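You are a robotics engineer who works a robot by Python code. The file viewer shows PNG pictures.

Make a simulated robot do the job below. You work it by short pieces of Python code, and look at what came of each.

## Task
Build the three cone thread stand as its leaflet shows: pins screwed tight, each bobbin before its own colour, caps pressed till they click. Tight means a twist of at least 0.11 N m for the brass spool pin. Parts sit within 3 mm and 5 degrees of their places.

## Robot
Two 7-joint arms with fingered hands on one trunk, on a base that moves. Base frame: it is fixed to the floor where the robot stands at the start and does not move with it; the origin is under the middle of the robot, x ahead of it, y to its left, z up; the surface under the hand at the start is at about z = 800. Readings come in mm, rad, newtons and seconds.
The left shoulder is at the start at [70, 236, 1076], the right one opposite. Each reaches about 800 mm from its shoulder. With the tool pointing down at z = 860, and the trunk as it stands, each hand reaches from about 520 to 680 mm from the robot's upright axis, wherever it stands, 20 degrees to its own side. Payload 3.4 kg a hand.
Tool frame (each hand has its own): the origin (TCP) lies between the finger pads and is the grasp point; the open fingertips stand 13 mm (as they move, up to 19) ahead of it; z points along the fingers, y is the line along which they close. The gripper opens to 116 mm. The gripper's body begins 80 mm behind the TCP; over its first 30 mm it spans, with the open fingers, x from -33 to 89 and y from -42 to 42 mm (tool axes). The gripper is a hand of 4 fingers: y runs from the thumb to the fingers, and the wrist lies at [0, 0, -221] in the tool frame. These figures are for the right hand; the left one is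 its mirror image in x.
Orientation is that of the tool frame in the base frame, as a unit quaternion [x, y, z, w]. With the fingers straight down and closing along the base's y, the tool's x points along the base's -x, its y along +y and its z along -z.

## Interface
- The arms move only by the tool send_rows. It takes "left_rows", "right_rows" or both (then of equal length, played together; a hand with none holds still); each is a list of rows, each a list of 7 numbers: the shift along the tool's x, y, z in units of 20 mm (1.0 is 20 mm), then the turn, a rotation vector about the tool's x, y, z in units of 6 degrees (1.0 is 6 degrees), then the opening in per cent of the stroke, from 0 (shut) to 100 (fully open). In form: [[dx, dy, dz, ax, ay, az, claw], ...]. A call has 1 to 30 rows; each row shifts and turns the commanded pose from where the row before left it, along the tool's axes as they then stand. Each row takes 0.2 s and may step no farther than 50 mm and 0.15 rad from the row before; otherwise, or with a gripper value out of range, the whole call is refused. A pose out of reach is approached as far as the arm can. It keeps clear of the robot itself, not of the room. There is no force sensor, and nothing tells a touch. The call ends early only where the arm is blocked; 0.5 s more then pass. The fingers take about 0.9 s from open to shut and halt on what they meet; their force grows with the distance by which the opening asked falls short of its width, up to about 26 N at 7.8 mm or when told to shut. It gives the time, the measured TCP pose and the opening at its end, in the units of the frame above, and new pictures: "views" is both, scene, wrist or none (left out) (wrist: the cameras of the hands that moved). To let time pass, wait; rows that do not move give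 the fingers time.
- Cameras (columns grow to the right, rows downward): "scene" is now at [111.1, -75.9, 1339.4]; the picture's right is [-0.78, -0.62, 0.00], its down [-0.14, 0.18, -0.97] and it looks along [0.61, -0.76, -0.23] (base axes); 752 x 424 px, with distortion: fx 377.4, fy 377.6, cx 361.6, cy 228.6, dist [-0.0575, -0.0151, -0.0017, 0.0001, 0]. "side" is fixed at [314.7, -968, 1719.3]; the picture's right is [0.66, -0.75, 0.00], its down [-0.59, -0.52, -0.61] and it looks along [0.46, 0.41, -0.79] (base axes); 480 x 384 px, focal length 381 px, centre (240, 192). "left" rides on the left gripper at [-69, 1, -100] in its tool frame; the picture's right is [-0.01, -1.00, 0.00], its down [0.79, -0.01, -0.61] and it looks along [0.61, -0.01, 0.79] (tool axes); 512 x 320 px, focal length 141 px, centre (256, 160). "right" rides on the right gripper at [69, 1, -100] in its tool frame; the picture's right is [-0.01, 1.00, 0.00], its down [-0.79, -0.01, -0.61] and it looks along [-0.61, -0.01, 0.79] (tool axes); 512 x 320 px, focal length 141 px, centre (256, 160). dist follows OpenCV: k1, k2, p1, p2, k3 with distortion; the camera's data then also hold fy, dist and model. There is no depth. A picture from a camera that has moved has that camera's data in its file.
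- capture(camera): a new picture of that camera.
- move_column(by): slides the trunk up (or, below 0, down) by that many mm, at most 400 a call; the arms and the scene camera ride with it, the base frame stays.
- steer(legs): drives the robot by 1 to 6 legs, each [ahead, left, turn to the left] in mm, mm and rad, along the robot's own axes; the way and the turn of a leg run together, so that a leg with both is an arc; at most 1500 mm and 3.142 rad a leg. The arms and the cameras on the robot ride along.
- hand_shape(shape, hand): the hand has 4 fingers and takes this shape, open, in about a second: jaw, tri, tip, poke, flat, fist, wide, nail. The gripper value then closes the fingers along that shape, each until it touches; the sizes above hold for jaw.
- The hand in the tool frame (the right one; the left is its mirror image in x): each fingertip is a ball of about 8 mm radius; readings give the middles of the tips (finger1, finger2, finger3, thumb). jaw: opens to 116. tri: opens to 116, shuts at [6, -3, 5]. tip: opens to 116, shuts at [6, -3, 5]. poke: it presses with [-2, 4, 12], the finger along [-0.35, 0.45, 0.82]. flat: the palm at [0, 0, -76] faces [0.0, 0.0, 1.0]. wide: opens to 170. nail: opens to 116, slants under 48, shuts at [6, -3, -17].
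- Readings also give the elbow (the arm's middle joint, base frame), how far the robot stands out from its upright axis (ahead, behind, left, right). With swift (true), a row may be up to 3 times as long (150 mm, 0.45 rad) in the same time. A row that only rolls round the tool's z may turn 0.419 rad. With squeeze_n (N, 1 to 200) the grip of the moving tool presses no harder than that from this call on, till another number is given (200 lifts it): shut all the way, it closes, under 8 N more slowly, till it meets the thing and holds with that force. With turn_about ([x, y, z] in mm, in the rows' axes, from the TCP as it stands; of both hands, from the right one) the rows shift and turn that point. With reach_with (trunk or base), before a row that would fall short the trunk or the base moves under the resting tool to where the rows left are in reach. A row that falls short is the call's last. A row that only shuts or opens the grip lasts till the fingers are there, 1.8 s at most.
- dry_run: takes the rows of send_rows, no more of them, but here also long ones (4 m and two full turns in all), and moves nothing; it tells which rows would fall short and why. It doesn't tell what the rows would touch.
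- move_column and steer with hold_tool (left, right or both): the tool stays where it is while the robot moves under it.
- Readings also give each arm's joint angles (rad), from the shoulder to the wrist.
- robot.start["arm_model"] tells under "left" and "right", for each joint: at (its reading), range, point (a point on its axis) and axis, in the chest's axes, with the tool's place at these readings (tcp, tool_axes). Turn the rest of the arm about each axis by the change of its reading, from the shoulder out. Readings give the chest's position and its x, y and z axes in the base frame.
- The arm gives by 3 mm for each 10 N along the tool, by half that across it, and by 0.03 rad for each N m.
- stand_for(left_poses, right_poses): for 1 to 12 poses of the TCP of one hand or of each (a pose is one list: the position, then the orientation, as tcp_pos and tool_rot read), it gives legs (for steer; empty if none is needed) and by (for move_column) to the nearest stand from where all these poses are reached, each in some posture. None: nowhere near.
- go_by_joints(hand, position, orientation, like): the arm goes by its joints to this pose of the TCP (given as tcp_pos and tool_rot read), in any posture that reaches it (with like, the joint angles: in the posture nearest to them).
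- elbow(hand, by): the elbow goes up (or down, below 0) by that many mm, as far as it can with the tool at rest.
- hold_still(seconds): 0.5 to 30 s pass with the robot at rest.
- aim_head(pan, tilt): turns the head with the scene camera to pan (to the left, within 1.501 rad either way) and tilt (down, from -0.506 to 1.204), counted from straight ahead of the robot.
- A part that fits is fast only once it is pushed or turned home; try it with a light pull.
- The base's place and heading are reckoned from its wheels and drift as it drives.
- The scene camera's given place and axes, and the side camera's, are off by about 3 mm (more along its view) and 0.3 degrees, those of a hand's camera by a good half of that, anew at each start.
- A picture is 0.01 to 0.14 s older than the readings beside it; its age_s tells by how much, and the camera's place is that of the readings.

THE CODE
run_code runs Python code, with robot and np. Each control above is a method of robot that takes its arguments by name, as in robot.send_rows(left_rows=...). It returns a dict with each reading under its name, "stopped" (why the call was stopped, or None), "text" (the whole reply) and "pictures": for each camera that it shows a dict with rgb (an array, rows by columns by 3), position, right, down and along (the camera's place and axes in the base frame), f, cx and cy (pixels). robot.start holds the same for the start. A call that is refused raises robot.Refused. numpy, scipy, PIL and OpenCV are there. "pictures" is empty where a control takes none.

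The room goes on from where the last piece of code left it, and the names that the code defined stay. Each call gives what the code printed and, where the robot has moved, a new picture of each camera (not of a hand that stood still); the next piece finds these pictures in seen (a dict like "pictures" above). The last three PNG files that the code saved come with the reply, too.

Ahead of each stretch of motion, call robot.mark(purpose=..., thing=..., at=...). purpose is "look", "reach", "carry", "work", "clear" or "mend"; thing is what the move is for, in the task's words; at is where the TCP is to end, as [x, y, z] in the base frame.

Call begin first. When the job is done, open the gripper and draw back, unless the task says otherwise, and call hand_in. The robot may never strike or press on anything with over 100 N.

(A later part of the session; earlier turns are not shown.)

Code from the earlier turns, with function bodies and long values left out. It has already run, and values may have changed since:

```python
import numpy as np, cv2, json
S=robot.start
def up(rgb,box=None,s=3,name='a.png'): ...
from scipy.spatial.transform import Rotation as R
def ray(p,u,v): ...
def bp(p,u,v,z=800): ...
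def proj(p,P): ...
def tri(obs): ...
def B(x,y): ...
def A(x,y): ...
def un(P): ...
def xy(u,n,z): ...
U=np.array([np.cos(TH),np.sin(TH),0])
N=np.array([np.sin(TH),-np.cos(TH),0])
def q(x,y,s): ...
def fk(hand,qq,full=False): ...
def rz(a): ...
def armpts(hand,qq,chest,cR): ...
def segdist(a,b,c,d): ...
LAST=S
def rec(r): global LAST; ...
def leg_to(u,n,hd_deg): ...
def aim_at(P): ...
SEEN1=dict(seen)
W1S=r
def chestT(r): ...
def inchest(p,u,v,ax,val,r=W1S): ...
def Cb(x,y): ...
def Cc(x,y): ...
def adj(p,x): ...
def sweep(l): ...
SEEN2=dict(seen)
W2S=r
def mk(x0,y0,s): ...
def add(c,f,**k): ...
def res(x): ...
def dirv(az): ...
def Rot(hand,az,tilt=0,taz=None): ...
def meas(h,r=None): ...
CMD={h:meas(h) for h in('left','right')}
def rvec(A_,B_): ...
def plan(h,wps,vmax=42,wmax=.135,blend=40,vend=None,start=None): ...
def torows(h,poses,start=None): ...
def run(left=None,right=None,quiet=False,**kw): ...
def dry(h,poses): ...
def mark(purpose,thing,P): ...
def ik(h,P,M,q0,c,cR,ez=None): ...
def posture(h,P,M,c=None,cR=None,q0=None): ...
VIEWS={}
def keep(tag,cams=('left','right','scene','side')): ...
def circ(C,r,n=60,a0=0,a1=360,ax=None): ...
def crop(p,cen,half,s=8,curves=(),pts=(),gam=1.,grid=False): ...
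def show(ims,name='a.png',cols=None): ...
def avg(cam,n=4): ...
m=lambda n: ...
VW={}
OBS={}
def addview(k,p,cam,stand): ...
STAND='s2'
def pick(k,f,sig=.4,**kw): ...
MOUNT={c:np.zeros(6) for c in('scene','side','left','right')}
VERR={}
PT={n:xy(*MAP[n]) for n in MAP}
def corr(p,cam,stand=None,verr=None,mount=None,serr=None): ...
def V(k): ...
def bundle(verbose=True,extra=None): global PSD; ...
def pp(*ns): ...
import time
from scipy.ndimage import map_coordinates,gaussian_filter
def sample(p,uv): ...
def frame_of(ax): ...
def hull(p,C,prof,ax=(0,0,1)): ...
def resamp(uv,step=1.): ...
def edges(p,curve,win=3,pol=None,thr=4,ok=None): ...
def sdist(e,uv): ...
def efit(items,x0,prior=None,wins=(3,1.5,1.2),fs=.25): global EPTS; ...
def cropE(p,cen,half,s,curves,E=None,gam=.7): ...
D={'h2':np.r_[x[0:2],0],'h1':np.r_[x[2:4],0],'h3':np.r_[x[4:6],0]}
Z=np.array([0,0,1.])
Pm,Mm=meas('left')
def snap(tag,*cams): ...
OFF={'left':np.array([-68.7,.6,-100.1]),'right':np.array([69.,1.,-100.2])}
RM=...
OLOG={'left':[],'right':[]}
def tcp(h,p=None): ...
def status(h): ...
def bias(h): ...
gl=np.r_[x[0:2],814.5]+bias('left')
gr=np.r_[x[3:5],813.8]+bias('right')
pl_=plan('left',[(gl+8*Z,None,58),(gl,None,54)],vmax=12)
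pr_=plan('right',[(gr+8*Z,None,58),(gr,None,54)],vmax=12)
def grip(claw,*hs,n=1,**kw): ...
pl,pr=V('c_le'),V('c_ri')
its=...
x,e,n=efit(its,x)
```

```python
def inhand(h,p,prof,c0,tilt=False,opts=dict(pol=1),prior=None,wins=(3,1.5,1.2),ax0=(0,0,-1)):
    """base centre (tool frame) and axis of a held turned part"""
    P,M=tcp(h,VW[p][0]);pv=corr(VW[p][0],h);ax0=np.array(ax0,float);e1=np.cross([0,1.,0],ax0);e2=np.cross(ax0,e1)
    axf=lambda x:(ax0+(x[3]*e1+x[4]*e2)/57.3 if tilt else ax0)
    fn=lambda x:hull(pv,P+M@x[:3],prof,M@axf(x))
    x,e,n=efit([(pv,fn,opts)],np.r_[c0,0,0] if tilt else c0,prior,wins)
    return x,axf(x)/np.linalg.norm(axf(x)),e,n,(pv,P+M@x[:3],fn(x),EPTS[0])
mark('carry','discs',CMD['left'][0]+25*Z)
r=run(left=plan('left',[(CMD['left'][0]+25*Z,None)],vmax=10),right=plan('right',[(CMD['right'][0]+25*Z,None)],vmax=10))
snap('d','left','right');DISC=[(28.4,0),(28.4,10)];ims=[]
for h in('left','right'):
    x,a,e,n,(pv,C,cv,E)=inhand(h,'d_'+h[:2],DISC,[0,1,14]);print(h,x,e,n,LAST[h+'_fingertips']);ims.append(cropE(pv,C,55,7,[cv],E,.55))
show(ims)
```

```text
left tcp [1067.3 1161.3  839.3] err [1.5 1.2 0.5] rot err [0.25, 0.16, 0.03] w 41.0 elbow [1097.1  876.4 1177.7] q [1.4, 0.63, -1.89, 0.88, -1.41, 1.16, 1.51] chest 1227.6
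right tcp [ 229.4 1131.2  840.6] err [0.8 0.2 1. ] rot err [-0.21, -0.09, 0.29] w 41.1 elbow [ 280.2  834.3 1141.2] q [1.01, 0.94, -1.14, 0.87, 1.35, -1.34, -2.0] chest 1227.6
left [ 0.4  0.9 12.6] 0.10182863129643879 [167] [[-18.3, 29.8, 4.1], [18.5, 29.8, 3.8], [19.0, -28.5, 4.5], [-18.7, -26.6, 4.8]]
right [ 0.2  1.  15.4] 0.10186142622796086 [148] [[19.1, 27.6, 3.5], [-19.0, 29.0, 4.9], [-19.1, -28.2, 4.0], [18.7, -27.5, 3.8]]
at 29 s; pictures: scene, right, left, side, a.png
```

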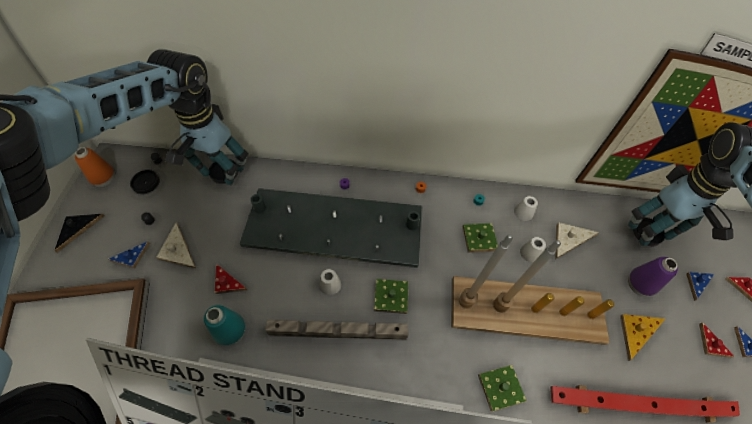

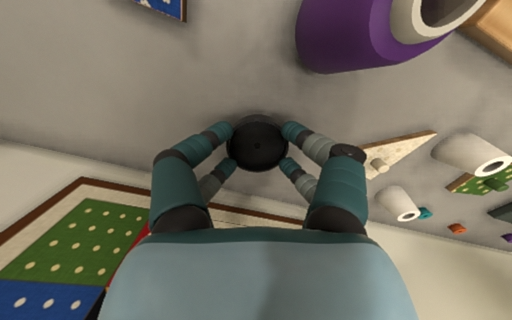

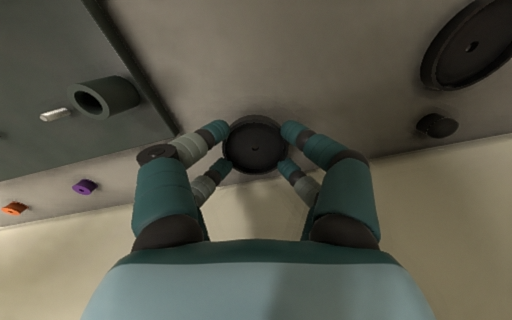

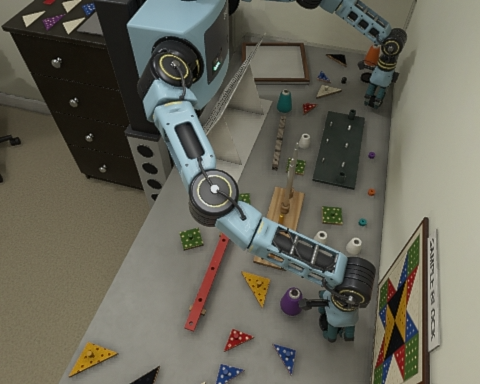

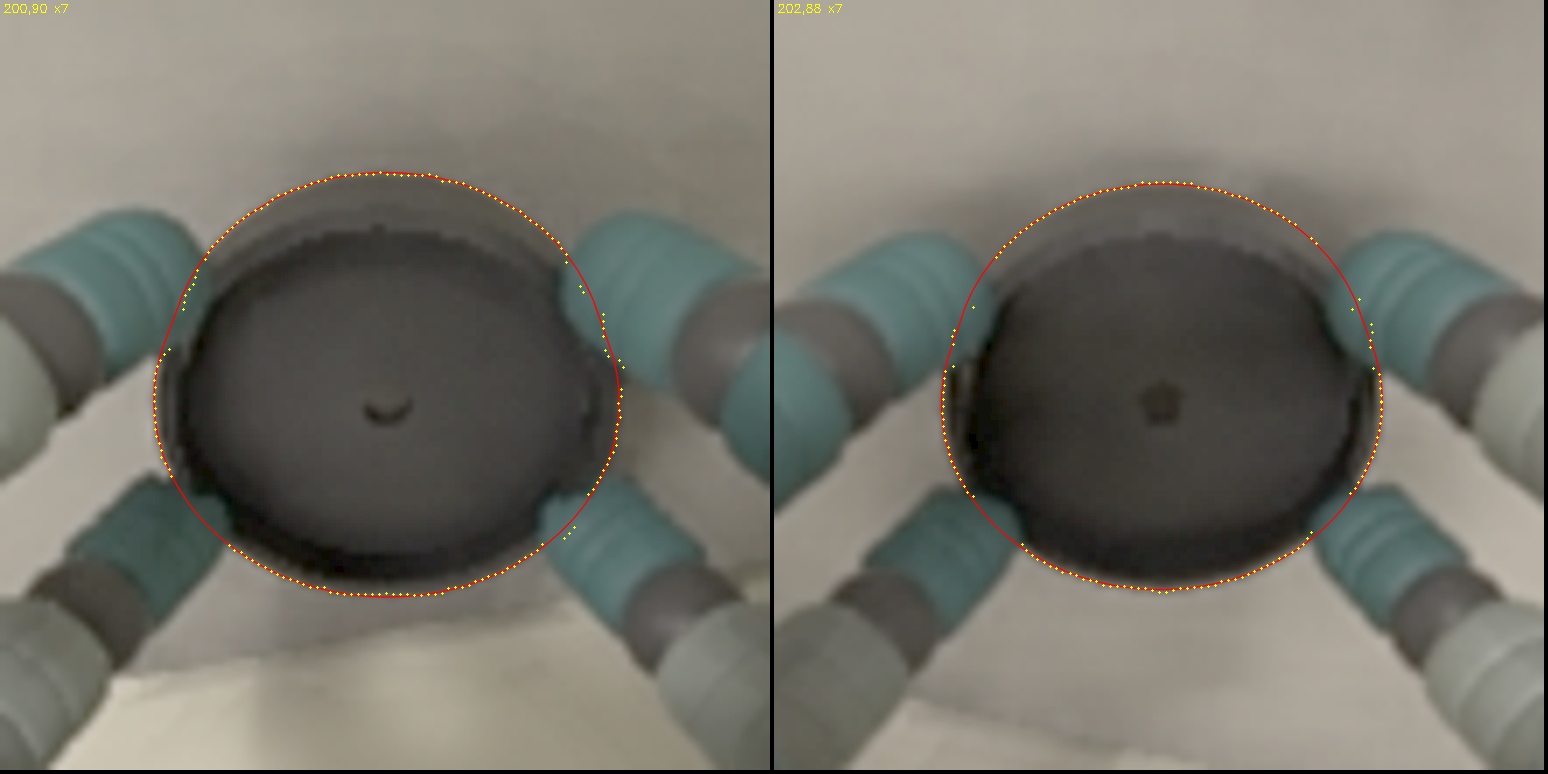

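```python
mark('carry','disc onto the middle stud',xy(827,1095,826))
r=run(left=plan('left',[(xy(1050,1150,880),None),(xy(880,1100,880),Rot('left',178))],vmax=36))
snap('e','left')
feat=['studA','studB','studC','pegA','pegB','pegC','sockA','sockC','pFA','pFC','pBA','pBC']
def sheet(k,ns,half=11,s=12,cols=6,gam=.8,name='a.png'):
    p=V(k);ims=[];global SH;SH={}
    for n in ns:
        uv=proj(p,PT[n])
        if 2<uv[0]<p['rgb'].shape[1]-2 and 2<uv[1]<p['rgb'].shape[0]-2 and (PT[n]-p['position'])@p['along']>0:
            im=crop(p,uv,half,s,pts=[uv],gam=gam);cv2.putText(im,n,(3,im.shape[0]-5),cv2.FONT_HERSHEY_SIMPLEX,.5,(0,255,0),1)
            i=len(ims);SH[n]=(round(uv[0]-half),round(uv[1]-half),s,(i%cols)*(2*half*s+4),(i//cols)*(2*half*s+4));ims.append(im)
    show(ims,name,cols);SHS[k]=SH
SHS={}
def spick(k,sig=.3,**kw):
    for n,(x_,y_) in kw.items():
        x0,y0,s,ox,oy=SHS[k][n];OBS[k,n]=(np.array([x0+(x_-ox)/s,y0+(y_-oy)/s]),sig)
sheet('e_le',feat)
```

```text
left tcp [ 880.6 1100.6  880.7] err [0.6 0.6 0.7] rot err [0.03, 0.11, -0.09] w 41.0 elbow [1074.7  893.7 1219.4] q [1.6, 0.54, -1.99, 1.47, -1.5, 1.17, 2.4] chest 1223.8
at 32 s; pictures: scene, left, side, a.png
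```

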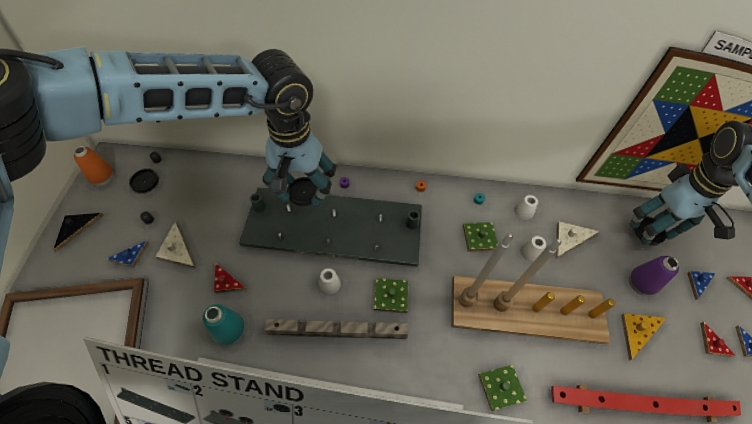

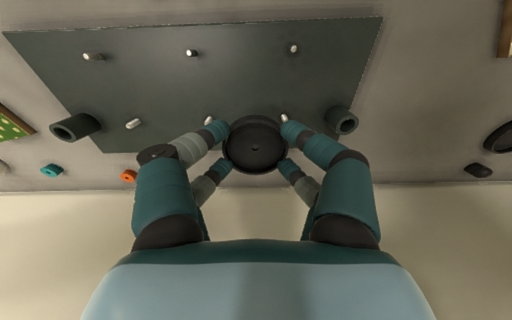

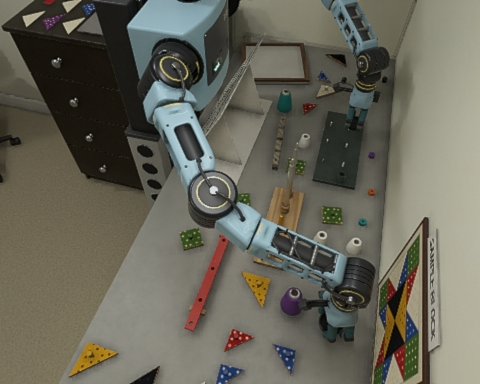

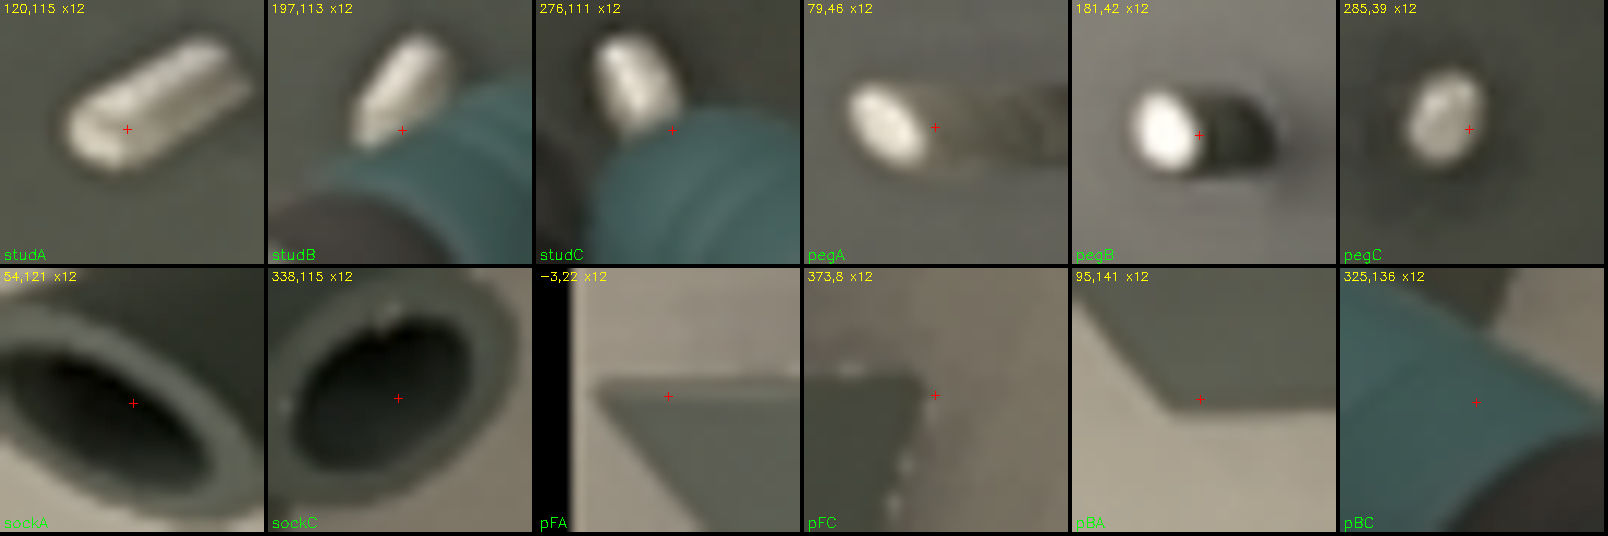

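```python
def handmask(p,h):
    st=p['state'];P,M=tcp(h,p);mk_=np.zeros(p['rgb'].shape[:2],np.uint8);mk_[222:,:]=0
    cv2.fillPoly(mk_,[np.array([[75,320],[110,250],[200,222],[312,222],[402,250],[437,320]],np.int32)],1)
    for t in st[h+'_fingertips']:
        t=np.array(t);sy=np.sign(t[1]) if abs(t[1])>2 else 1;sx=19*np.sign(t[0])
        kn=np.array([(t[0]+sx)/2,sy*(44+.33*abs(t[1])),-48]);bs=np.array([sx,sy*32,-82])
        for a,b,r0,r1 in[(t,kn,10,13),(kn,bs,14,14)]:
            for s in np.linspace(0,1,14):
                X=P+M@(a+(b-a)*s);d=(X-p['position'])@p['along'];uv=proj(p,X)
                if d>5: cv2.circle(mk_,(int(uv[0]),int(uv[1])),int((r0+(r1-r0)*s)*p['f']/d*1.05+1),1,-1)
    return mk_
MASK={}
def getmask(k):
    if k not in MASK:
        p,cam,_=VW[k];MASK[k]=handmask(p,cam) if cam in('left','right') and 'state' in p else np.zeros(p['rgb'].shape[:2],np.uint8)
    return MASK[k]
ANG=np.linspace(0,2*np.pi,48,endpoint=False);CS=np.stack([np.cos(ANG),np.sin(ANG)],1)
def rev(C,prof,ax=None):
    if ax is None: a=Z;e=np.array([N,U])
    else: a,e=frame_of(ax);e=np.array(e)
    return np.vstack([C+a*z+r*(CS@e) for r,z in prof])
def PL(t,a,b,z):  # plate frame -> base; origin under the middle stud
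    w=np.radians(t['pyaw']);return xy(t['pu']+a*np.cos(w)-b*np.sin(w),t['pn']+a*np.sin(w)+b*np.cos(w),t['zt']+z)
T=dict(pu=828.,pn=1095.,pyaw=0.,zt=801.,pL=164.4,pF=81.,pB=46.,pH=10.5,sp=88.,sH=29.5,sR=3.,gn=63.,gH=29.,gR=2.5,ku=148.2,kH=42.5,kR=11.,kr=7.,dR=28.4,dH=10.,eb=0.,
       h1u=1240.3,h1n=1133.6,h2u=1066.,h2n=1163.5,h3u=230.,h3n=1132.)
SHAPE={'plate':(lambda t:np.array([PL(t,a,b,z) for a in(-t['pL'],t['pL']) for b in(-t['pF'],t['pB']) for z in(0,t['pH'])]),1)}
for i,s in enumerate('ABC'):
    SHAPE['stud'+s]=(lambda t,i=i:rev(PL(t,(i-1)*t['sp'],0,0),[(t['sR'],t['pH']),(t['sR'],t['sH'])]),-1)
    SHAPE['peg'+s]=(lambda t,i=i:rev(PL(t,(i-1)*t['sp'],-t['gn'],0),[(t['gR'],t['gH'])]),-1)
for sg,s in((-1,'A'),(1,'C')): SHAPE['sock'+s]=(lambda t,sg=sg:rev(PL(t,sg*t['ku'],0,0),[(t['kr'],t['kH'])]),1)
for s in'123': SHAPE['disc'+s]=(lambda t,s=s:rev(xy(t['h'+s+'u'],t['h'+s+'n'],t['zt']),[(t['dR'],0),(t['dR'],t['dH'])]),1)
def assoc(p,mask,Vx,pol,win,step=1.,thr=5):
    dep=(Vx-p['position'])@p['along']
    if dep.min()<8:
        if len(Vx)>8 or dep.max()<8: return None
    uv=proj(p,Vx)
    if dep.min()<8:
        d=Vx-p['position'];d/=np.linalg.norm(d,axis=1)[:,None];m_=d.mean(0);m_/=np.linalg.norm(m_);_,(e1,e2)=frame_of(m_);uv=np.stack([d@e1,d@e2],1)/(d@m_)[:,None]*1000
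    idx=cv2.convexHull(uv.astype(np.float32),returnPoints=False)[:,0];I=[];J=[];L=[];cen=Vx.mean(0)
    for i,j in zip(idx,np.roll(idx,-1)):
        l3=np.linalg.norm(Vx[i]-Vx[j]);n=max(1,int(l3*p['f']/max(60,(dep[i]+dep[j])/2)/step*(1 if l3<60 else .4)))
        I+=[i]*n;J+=[j]*n;L+=list((np.arange(n)+.5)/n)
    I,J,L=np.array(I),np.array(J),np.array(L)[:,None];X=Vx[I]*(1-L)+Vx[J]*L;dX=(Vx[J]-Vx[I]);dX/=np.linalg.norm(dX,axis=1)[:,None]+1e-9
    ok=(X-p['position'])@p['along']>15;I,J,L,X,dX=I[ok],J[ok],L[ok],X[ok],dX[ok]
    if len(X)<3:return None
    o=proj(p,X);g=proj(p,X+.05*dX)-o;nn=np.stack([g[:,1],-g[:,0]],1);nn/=np.linalg.norm(nn,axis=1)[:,None]+1e-12
    nn*=np.sign((nn*(o-proj(p,X+.01*(cen-X)))).sum(1))[:,None]
    H,Wd=mask.shape;ok=(o[:,0]>2)&(o[:,1]>2)&(o[:,0]<Wd-2)&(o[:,1]<H-2);ok[ok]&=mask[o[ok,1].astype(int),o[ok,0].astype(int)]==0
    per=np.linalg.norm(o-np.roll(o,1,0),axis=1);keep_=np.diff(np.floor(np.r_[0,np.cumsum(np.minimum(per,2))]/.9))>0;ok&=keep_
    if ok.sum()<3:return None
    I,J,L,o,nn=I[ok],J[ok],L[ok],o[ok],nn[ok];tt=np.arange(-win,win+.01,.1)
    if '_spl' not in p: 
        from scipy.ndimage import spline_filter
        p['_spl']=[spline_filter(np.asarray(p['rgb'],float)[...,k],3,mode='nearest') for k in range(3)]
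    w=o[:,None]+nn[:,None]*tt[None,:,None];s=np.stack([map_coordinates(c_,[w[...,1]-.5,w[...,0]-.5],order=3,mode='nearest',prefilter=False) for c_ in p['_spl']],-1);g=np.gradient(s,.1,axis=1)
    mg=np.linalg.norm(g,axis=2)/1.7 if pol is None else g@(np.ones(3)/3*pol if np.isscalar(pol) else np.array(pol)/np.abs(pol).max())
    j=mg.argmax(1);ok=(mg.max(1)>thr)&(j>0)&(j<len(tt)-1)
    if ok.sum()<3:return None
    return I[ok],J[ok],L[ok],(o+nn*tt[j][:,None])[ok],nn[ok]
def mfit(items,free,vsig=(1.2,.003),mounts=(),wins=(3,2,1.2,1.),pts=(),verbose=True,t=None):
    """items: {view:[shape names]}; free: {param: prior sd}; pts: (view, fn(t), uv, sigma)"""
    t=T if t is None else t;ks=list(free);vs=list(items);t0=dict(t)
    x=np.r_[np.zeros(len(ks)),np.concatenate([VERR.get(k,np.zeros(6))/SC for k in vs]),np.concatenate([MOUNT[c_]/SC for c_ in mounts]) if mounts else []]
    pr=np.r_[[free[k] for k in ks],np.tile([vsig[0]]*3+[vsig[1]/.005]*3,len(vs)),np.tile([1.7,1.7,2.2,.8,.8,.8],len(mounts))]
    def unp(x):
        tt=dict(t0)
        for i,k in enumerate(ks): tt[k]=t0[k]+x[i]
        o=len(ks);mo={c_:x[o+6*len(vs)+6*i:][:6]*SC for i,c_ in enumerate(mounts)}
        return tt,[corr(VW[k][0],VW[k][1],VW[k][2],x[o+6*i:][:6]*SC,mo.get(VW[k][1])) for i,k in enumerate(vs)],mo
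    need=sorted({n for k in vs for n in items[k]})
    for win in wins:
        tt,ps,mo=unp(x);Vs={n:SHAPE[n][0](tt) for n in need};AS=[]
        for i,k in enumerate(vs):
            for n in items[k]:
                if '_spl' in VW[k][0]: ps[i]['_spl']=VW[k][0]['_spl']
                a=assoc(ps[i],getmask(k) if not n.startswith('held') else getmask(k)*SHAPE[n][2],Vs[n],SHAPE[n][1],win)
                if '_spl' in ps[i]: VW[k][0]['_spl']=ps[i]['_spl']
                if a is not None: AS.append((i,n,a))
        def f(x):
            tt,ps,mo=unp(x);Vs={n:SHAPE[n][0](tt) for n in need}
            r=[((proj(ps[i],Vs[n][I]*(1-L)+Vs[n][J]*L)-e)*nn).sum(1)+(tt['eb']*SHAPE[n][1] if np.isscalar(SHAPE[n][1]) else 0) for i,n,(I,J,L,e,nn) in AS]
            r+=[(proj(ps[vs.index(k)],fn(tt))-uv)/sg*.5 for k,fn,uv,sg in pts]
            return np.concatenate(r)
        r=f(x);Jm=np.stack([(f(x+.01*v)-r)/.01 for v in np.eye(len(x))],1);dx=np.zeros(len(x));ne=len(r)-2*len(pts)
        for it in range(12):
            rr=r+Jm@dx;w=1/(1+(rr/max(.22,win/6))**2)/.5**2;w[ne:]=4/np.sqrt(1+rr[ne:]**2);H=Jm.T@(Jm*w[:,None])+np.diag(1/pr**2)
            dx=-np.linalg.solve(H,Jm.T@(w*r)+x/pr**2)
        x=x+dx
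    tt,ps,mo=unp(x);t.update(tt);sdv=np.sqrt(np.diag(np.linalg.inv(H)));r=f(x)
    for i,k in enumerate(vs): VERR[k]=x[len(ks)+6*i:][:6]*SC
    MOUNT.update(mo);global ASL;ASL=[(vs[i],n,a[3]) for i,n,a in AS]
    if verbose:
        print('med',np.median(np.abs(r)).round(3),'n',len(r),' '.join(f'{k}={t[k]:.2f}±{sdv[i]:.2f}' for i,k in enumerate(ks)))
        for k in vs: print('  verr',k,un(VERR[k][:3]),np.degrees(VERR[k][3:]).round(2).tolist())
        for c_ in mounts: print('  mount',c_,MOUNT[c_][:3],np.degrees(MOUNT[c_][3:]).round(2).tolist())
SC=np.array([1,1,1,.005,.005,.005])
def hullc(p,Vx):
    if ((Vx-p['position'])@p['along']).min()<8: return Vx[:0]
    i=cv2.convexHull(proj(p,Vx).astype(np.float32),returnPoints=False)[:,0];return Vx[np.r_[i,i[0]]]
def over(k,ns,cen=(256,110),half=(256,110),s=3.4,gam=.7,t=None):
    p=V(k);cs=[hullc(p,SHAPE[n][0](t or T)) for n in ns];E=[e for kk,n,e in ASL if kk==k]
    return cropE(p,cen,half,s,[c_ for c_ in cs if len(c_)],np.vstack(E) if E else None,gam)
pick('e_le',lambda a,b:(a,b),studA=(120+103/12,115+133/12),pegA=(79+83/12,46+124/12),pegB=(181+94/12,42+131/12),pegC=(285+103/12,39+122/12),sockA=(54+103/12,121+150/12),sockC=(338+114/12,115+128/12),pFA=(-3+55/12,22+118/12),pFC=(373+128/12,8+108/12),pBA=(95+101/12,141+150/12))
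FP={'pFA':lambda t:PL(t,-t['pL'],-t['pF'],t['pH']),'pFC':lambda t:PL(t,t['pL'],-t['pF'],t['pH']),'pBA':lambda t:PL(t,-t['pL'],t['pB'],t['pH']),'pBC':lambda t:PL(t,t['pL'],t['pB'],t['pH']),'sockA':lambda t:PL(t,-t['ku'],0,t['kH']),'sockC':lambda t:PL(t,t['ku'],0,t['kH'])}
for i,s in enumerate('ABC'): FP['stud'+s]=lambda t,i=i:PL(t,(i-1)*t['sp'],0,t['sH']);FP['peg'+s]=lambda t,i=i:PL(t,(i-1)*t['sp'],-t['gn'],t['gH'])
VW['L2'][0]['state']=W2S;VW['R2'][0]['state']=W2S
PS_=['plate','studA','studB','studC','pegA','pegB','pegC','sockA','sockC']
items={'a_le':PS_+['disc1','disc2'],'b_le':PS_+['disc1','disc2'],'c_le':PS_+['disc1','disc2'],'d_le':PS_+['disc1'],'e_le':PS_+['disc1'],'L2':['plate','disc1','disc2','disc3'],'a_ri':['plate','disc3','disc2'],'R2':['plate','disc3','disc2'],'b_ri':['disc3'],'c_ri':['disc3']}
pts=[(k,FP[n],o,sg*2) for (k,n),(o,sg) in OBS.items() if k in items and n in FP]
for k in items: VERR.pop(k,None)
t0=time.time()
mfit(items,{k:(.3 if k=='eb' else 3) for k in T},mounts=('left','right'),pts=pts,wins=(4,3,2,1.2,1.));print(time.time()-t0)
show([over('e_le',items['e_le']),over('b_le',items['b_le'])],cols=1)
```

```text
med 0.128 n 3166 pu=826.80±0.63 pn=1095.70±0.75 pyaw=-0.19±0.11 zt=800.48±1.37 pL=165.51±0.38 pF=82.72±0.20 pB=46.82±0.15 pH=12.02±0.35 sp=87.82±0.22 sH=29.69±0.26 sR=2.82±0.04 gn=63.08±0.17 gH=29.34±0.29 gR=1.80±0.07 ku=147.69±0.34 kH=43.58±0.24 kR=11.00±3.00 kr=7.39±0.04 dR=28.78±0.11 dH=9.86±0.14 eb=-0.23±0.04 h1u=1238.64±1.20 h1n=1132.86±1.10 h2u=1065.62±0.85 h2n=1163.63±0.91 h3u=229.59±1.16 h3n=1131.69±1.27
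  verr a_le [-0.7 -0.2 -0.1] [0.02, 0.17, -0.04]
  verr b_le [ 0.4 -0.2  0.1] [-0.01, -0.08, 0.09]
  verr c_le [ 0.4 -0.  -0.4] [0.03, 0.18, -0.01]
  verr d_le [-0.4  0.4 -0.1] [-0.05, -0.01, 0.15]
  verr e_le [0.9 0.2 0.1] [0.05, -0.21, -0.12]
  verr L2 [ 0.7 -0.  -0.4] [-0.06, 0.05, 0.01]
  verr a_ri [-0.  -0.4  0.5] [0.03, 0.05, 0.06]
  verr R2 [ 0.1  0.4 -0.1] [-0.05, -0.07, -0.08]
  verr b_ri [-0.2  0.2  1.2] [-0.04, 0.01, -0.01]
  verr c_ri [-0.4 -0.3 -1. ] [0.05, 0.04, -0.01]
  mount left [-0.5 -0.2  2.6] [0.01, 0.13, -0.06]
  mount right [-0.8  0.4 -2.6] [0.03, -0.04, 0.04]
4.132429122924805
at 32 s; pictures: a.png
```

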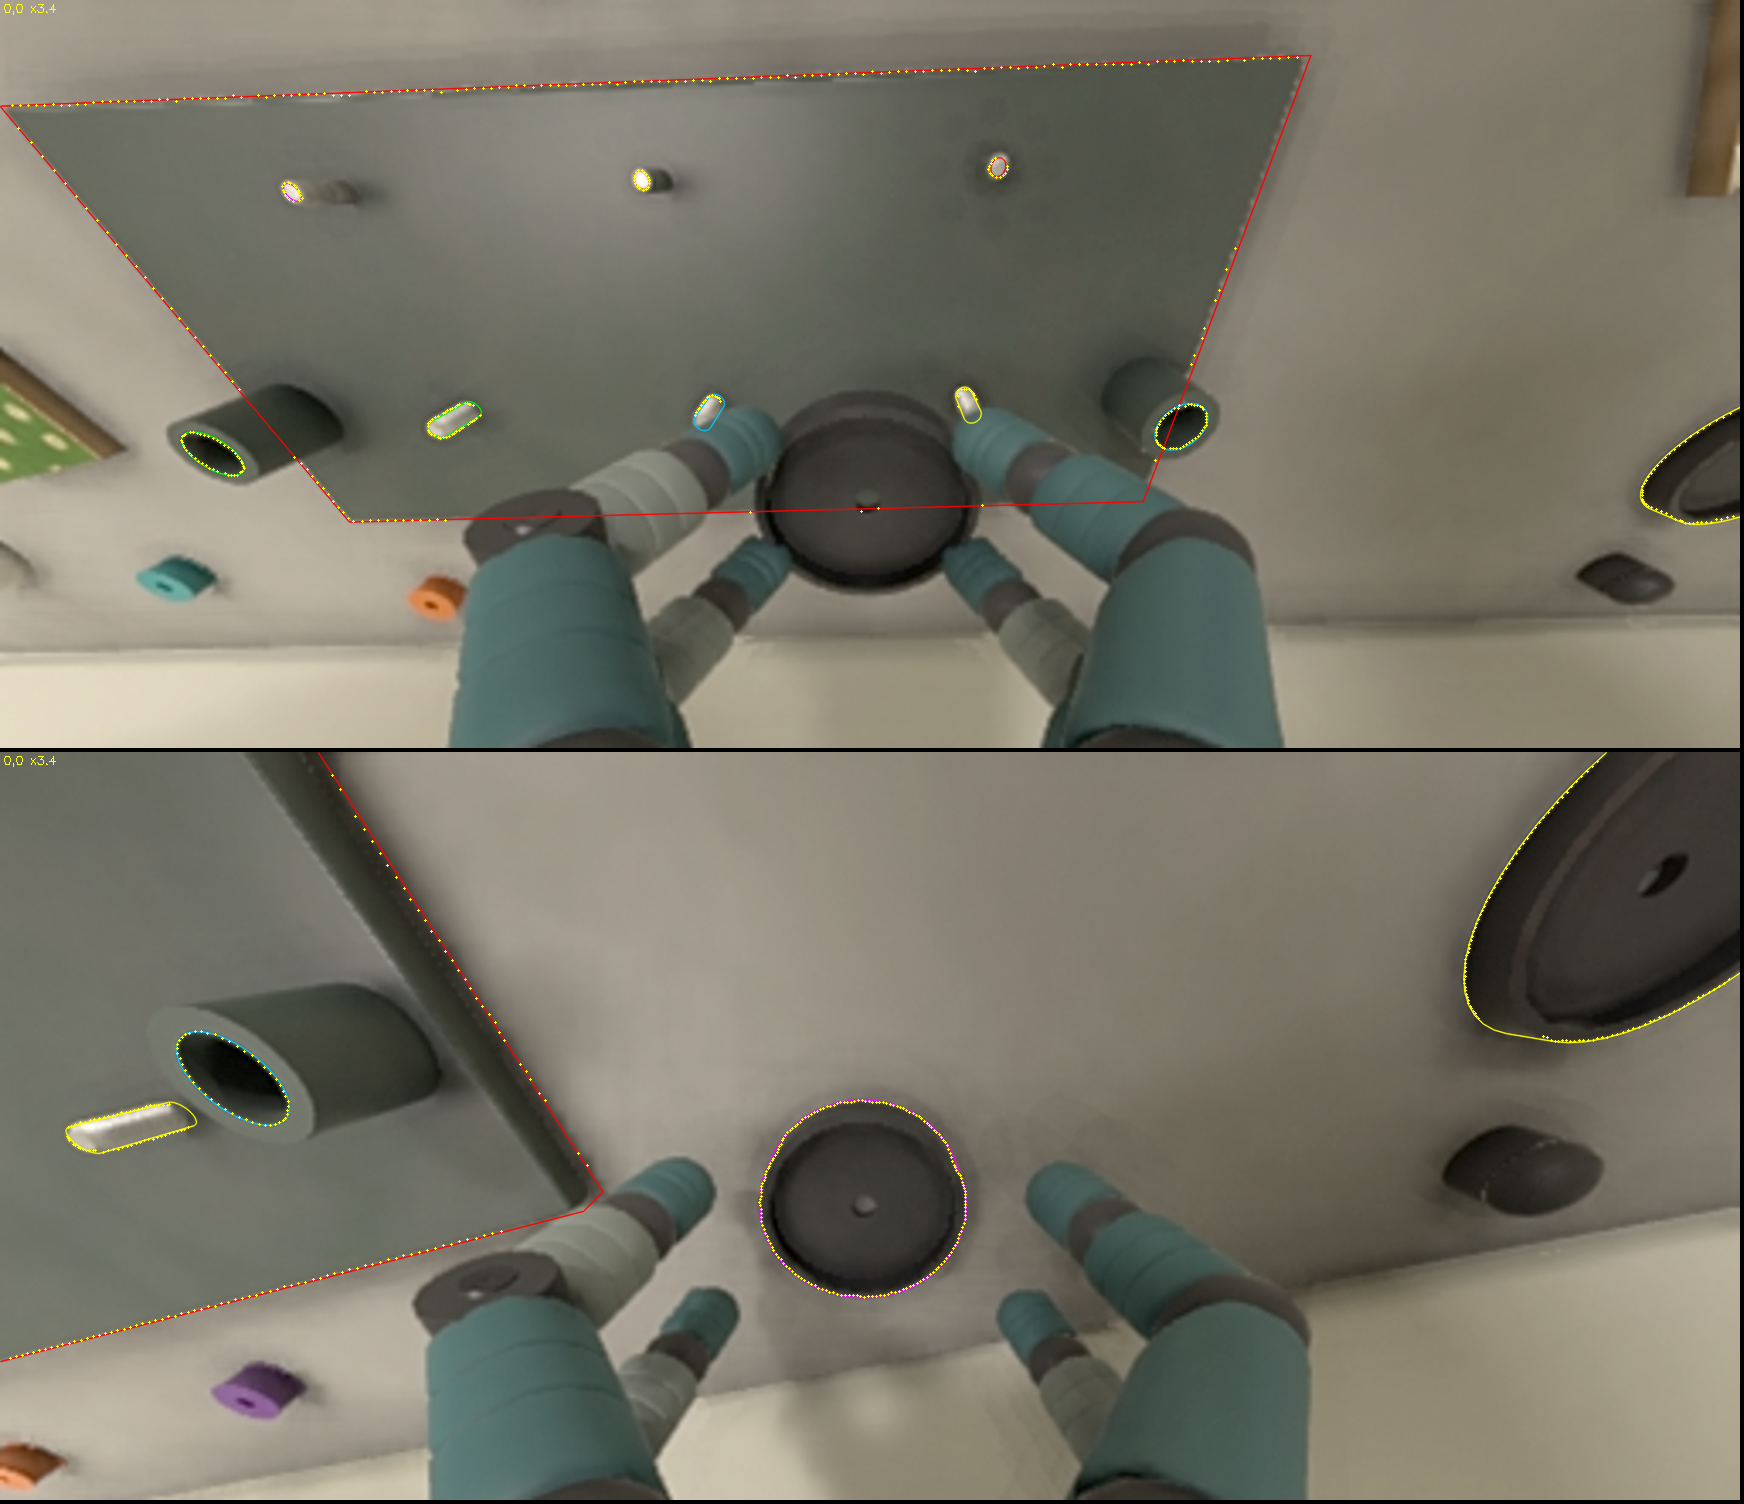

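```python
SHAPE['plate']=(SHAPE['plate'][0],(2,-1.4,0))
T.update(pL=164.,pH=10.5,pF=81.5,pB=46.,eb=0,pu=826.5)
mfit(items,{k:(.15 if k=='eb' else 3) for k in T},mounts=('left','right'),pts=pts,wins=(3,2,1.5,1.2,1.))
show([over('e_le',items['e_le']),over('b_le',items['b_le'])],cols=1)
```

```text
med 0.103 n 3158 pu=826.35±0.66 pn=1095.77±0.75 pyaw=-0.17±0.11 zt=801.35±1.36 pL=163.14±0.36 pF=82.25±0.18 pB=45.92±0.12 pH=12.36±0.26 sp=87.76±0.21 sH=28.32±0.25 sR=2.80±0.04 gn=63.05±0.16 gH=28.26±0.26 gR=1.78±0.07 ku=147.85±0.32 kH=42.39±0.23 kR=11.00±3.00 kr=7.40±0.04 dR=28.64±0.10 dH=9.72±0.14 eb=-0.25±0.04 h1u=1237.22±1.14 h1n=1132.80±1.10 h2u=1065.34±0.85 h2n=1163.28±0.91 h3u=229.53±1.15 h3n=1131.65±1.27
  verr a_le [-0.5  0.2 -0.3] [0.08, 0.28, -0.07]
  verr b_le [ 0.2 -0.1  0. ] [0.04, -0.13, 0.1]
  verr c_le [ 0.4  0.  -0.4] [0.01, 0.13, -0.01]
  verr d_le [-0.3  0.5 -0.2] [-0.04, 0.0, 0.14]
  verr e_le [ 0.6 -0.3  0. ] [-0.09, -0.29, -0.11]
  verr L2 [ 0.9 -0.   0.1] [-0.12, 0.05, 0.03]
  verr a_ri [-0.1 -0.4 -0.1] [-0.0, 0.01, 0.07]
  verr R2 [-0.3  0.4 -0.3] [-0.04, -0.07, -0.08]
  verr b_ri [-0.1  0.2  1.6] [-0.04, -0.0, -0.0]
  verr c_ri [-0.2 -0.3 -0.6] [0.05, 0.03, -0.0]
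  mount left [-0.9 -0.2  2.8] [-0.04, 0.16, -0.03]
  mount right [-1.1  0.3 -2.2] [-0.06, 0.03, 0.04]
at 32 s; pictures: a.png
```

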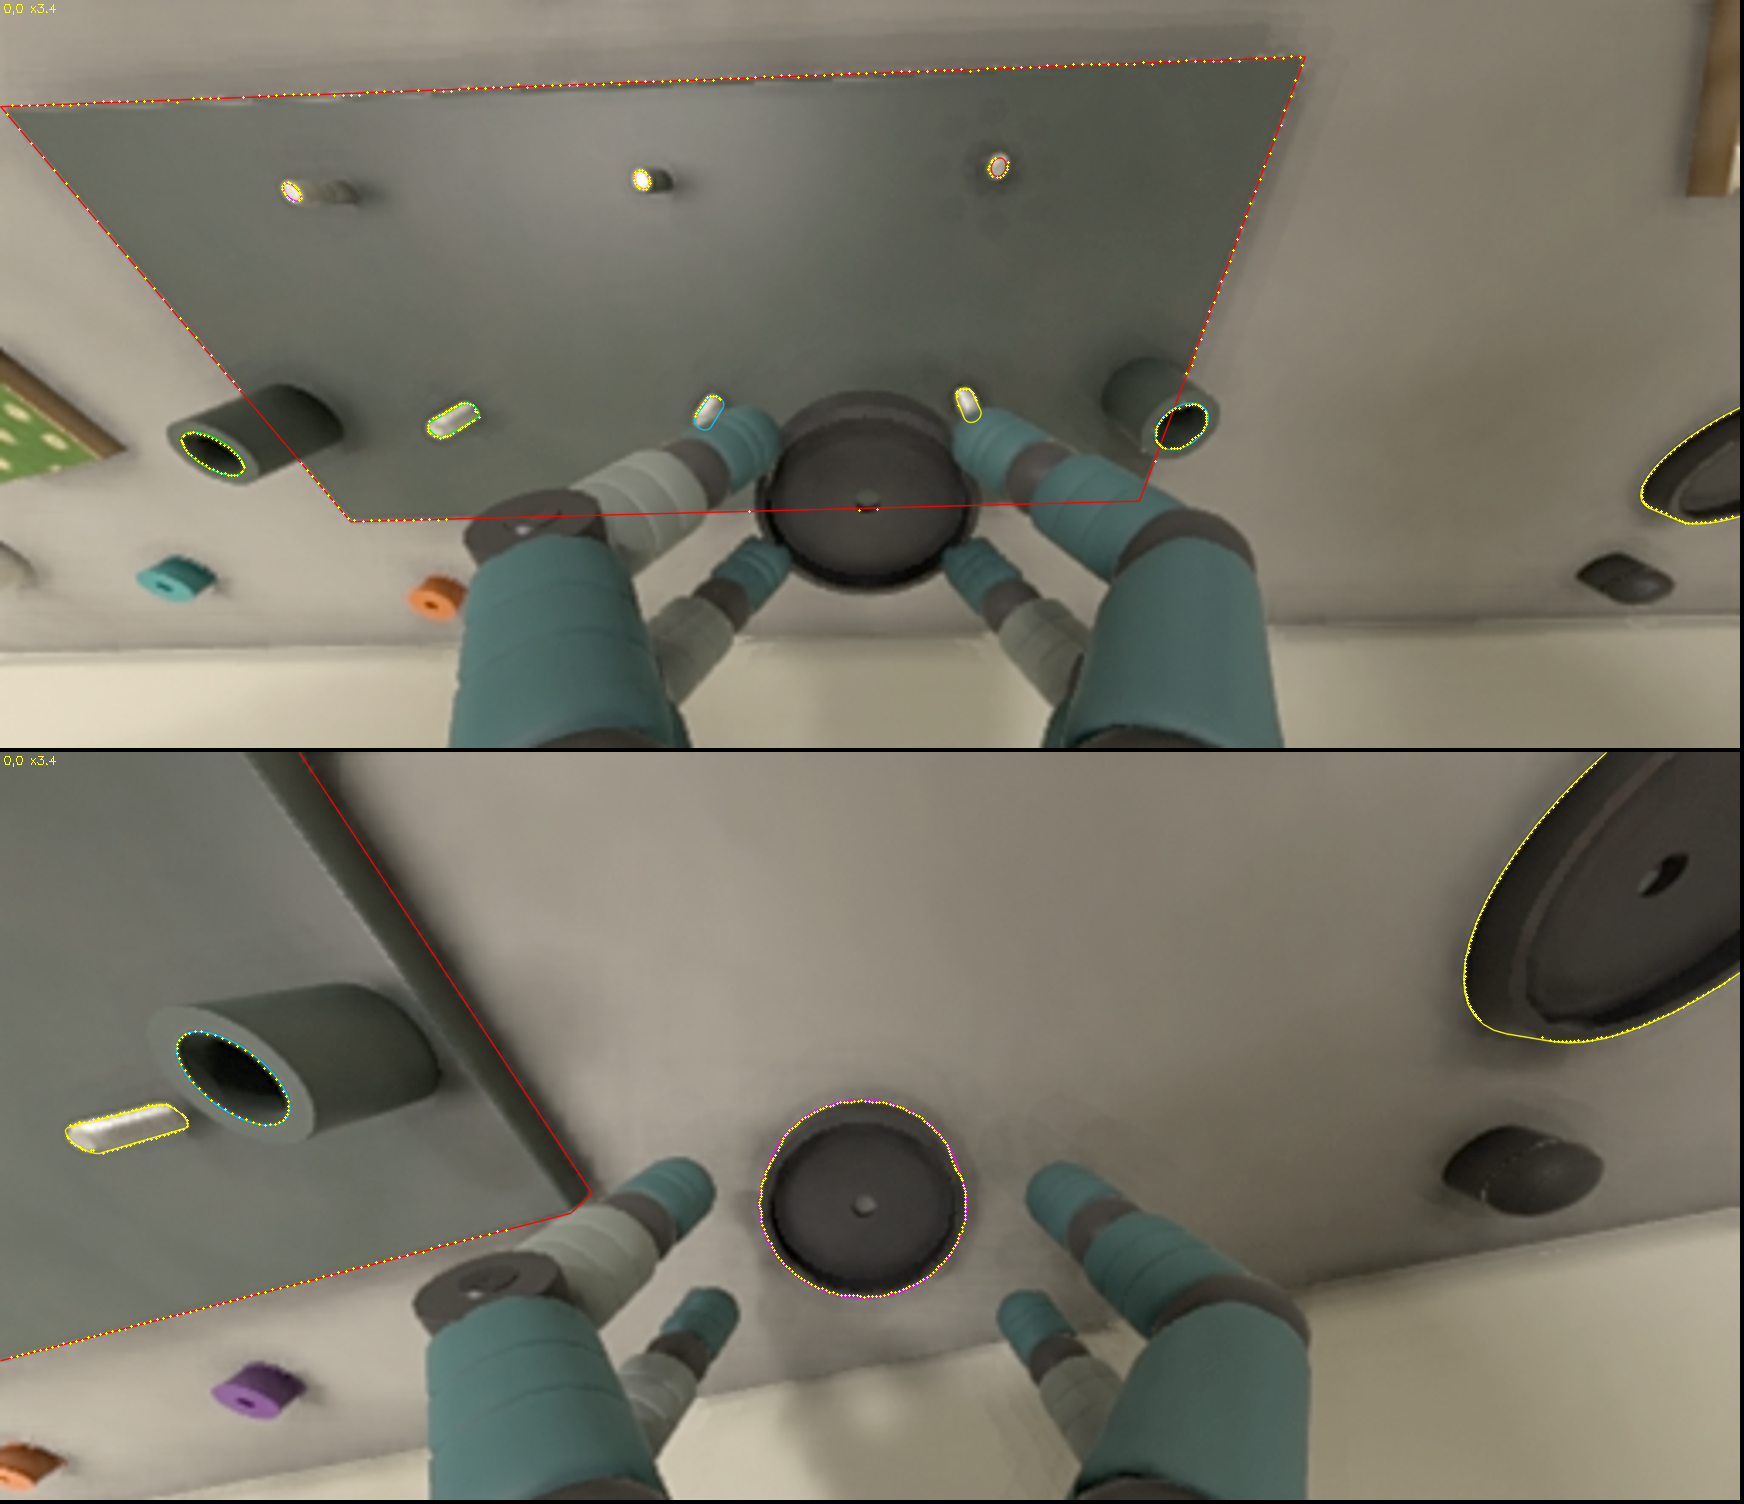

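```python
def toolV(k):
    p,cam,st=VW[k];return tcp(cam,corr(p,cam,st,VERR.get(k),np.zeros(6)))
def held(k,prof,c0,pol=1,free=(3,3,3,0,0),ax0=(0,0,-1),wins=(3,2,1.2,1.),mask=1,extra=None,verbose=False):
    """fit a held turned part; c0, ax0 in tool frame; returns world base centre, world axis, tool centre, tool axis"""
    P,M=toolV(k);ax0=np.array(ax0,float);e1=np.cross([0,1.,0],ax0);e1/=np.linalg.norm(e1);e2=np.cross(ax0,e1)
    t=dict(T,cx=c0[0],cy=c0[1],cz=c0[2],ca=0.,cb=0.)
    axf=lambda t:(ax0+(t['ca']*e1+t['cb']*e2)/57.3)/np.linalg.norm(ax0+(t['ca']*e1+t['cb']*e2)/57.3)
    cf=lambda t:np.array([t['cx'],t['cy'],t['cz']])
    ns=['held'];SHAPE['held']=(lambda t:rev(P+M@cf(t),prof,M@axf(t)),pol,mask)
    for i,(pf,po,mk_) in enumerate(extra or []): SHAPE[f'held{i}']=(lambda t,pf=pf:rev(P+M@cf(t),pf,M@axf(t)),po,mk_);ns.append(f'held{i}')
    v0=VERR.get(k,np.zeros(6)).copy();p,cam,st=VW[k];VW['_t']=(dict(corr(p,cam,st,v0,np.zeros(6))),cam,None);MASK['_t']=getmask(k);VERR['_t']=np.zeros(6)
    mfit({'_t':ns},{n:s for n,s in zip(('cx','cy','cz','ca','cb'),free) if s},vsig=(1e-3,1e-6),wins=wins,t=t,verbose=False)
    global HT,HN,ASL;HT=t;HN=ns;ASL=[(k,n,e) for kk,n,e in ASL]
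    return P+M@cf(t),M@axf(t),cf(t),axf(t)
def locate(k,ns,wins=(4,2.5,1.5,1.),vsig=(1.5,.004)):
    mfit({k:ns},{},vsig=vsig,wins=wins,verbose=False);print(' locate',k,un(VERR[k][:3]),np.degrees(VERR[k][3:]).round(2).tolist(),{n:len(e) for kk,n,e in ASL})
def stud(s,z=None): return PL(T,('ABC'.index(s)-1)*T['sp'],0,T['sH'] if z is None else z)
DISC=[(T['dR'],0),(T['dR'],T['dH'])]
C,a,ct,at=held('e_le',DISC,[0.4,1,13]);print(un(C),ct)
d=stud('B')+4*Z-C;print(un(d))
r=run(left=plan('left',[(CMD['left'][0]+d*[1,1,0]+(d[2]+14)*Z,None),(CMD['left'][0]+d,None)],vmax=22,blend=14))
snap('f','left');locate('f_le',['plate','studA','studC','pegA','pegB','pegC','sockA','sockC']);i1=over('f_le',PS_)
C,a,ct,at=held('f_le',DISC,ct);print(un(C),ct,'to go',un(stud('B')-C))
show([i1,crop(V('f_le'),C,45,8,curves=[hullc(V('f_le'),SHAPE['held'][0](HT)),circ(C+3*Z,3.5),circ(C,3.5),circ(stud('B'),3)],gam=.5)],cols=1)
```

```text
[ 879.9 1101.2  868.1] [ 0.6  1.5 12.9]
[-53.6  -5.5 -34.4]
left tcp [ 826.4 1095.8  847.2] err [0.  1.3 1.6] rot err [0.01, 0.2, 0.06] w 41.0 elbow [1034.   905.5 1196.4] q [1.52, 0.38, -1.99, 1.37, -1.53, 1.13, 2.49] chest 1223.8
 locate f_le [ 1.3  0.2 -0.6] [-0.02, 0.09, 0.13] {'plate': 278, 'studA': 16, 'studC': 28, 'pegA': 21, 'pegB': 20, 'pegC': 22, 'sockA': 45, 'sockC': 44}
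[ 826.1 1096.6  833.7] [ 0.6  1.6 12.9] to go [ 0.3 -0.8 -4. ]
at 34 s; pictures: scene, left, side, a.png
```

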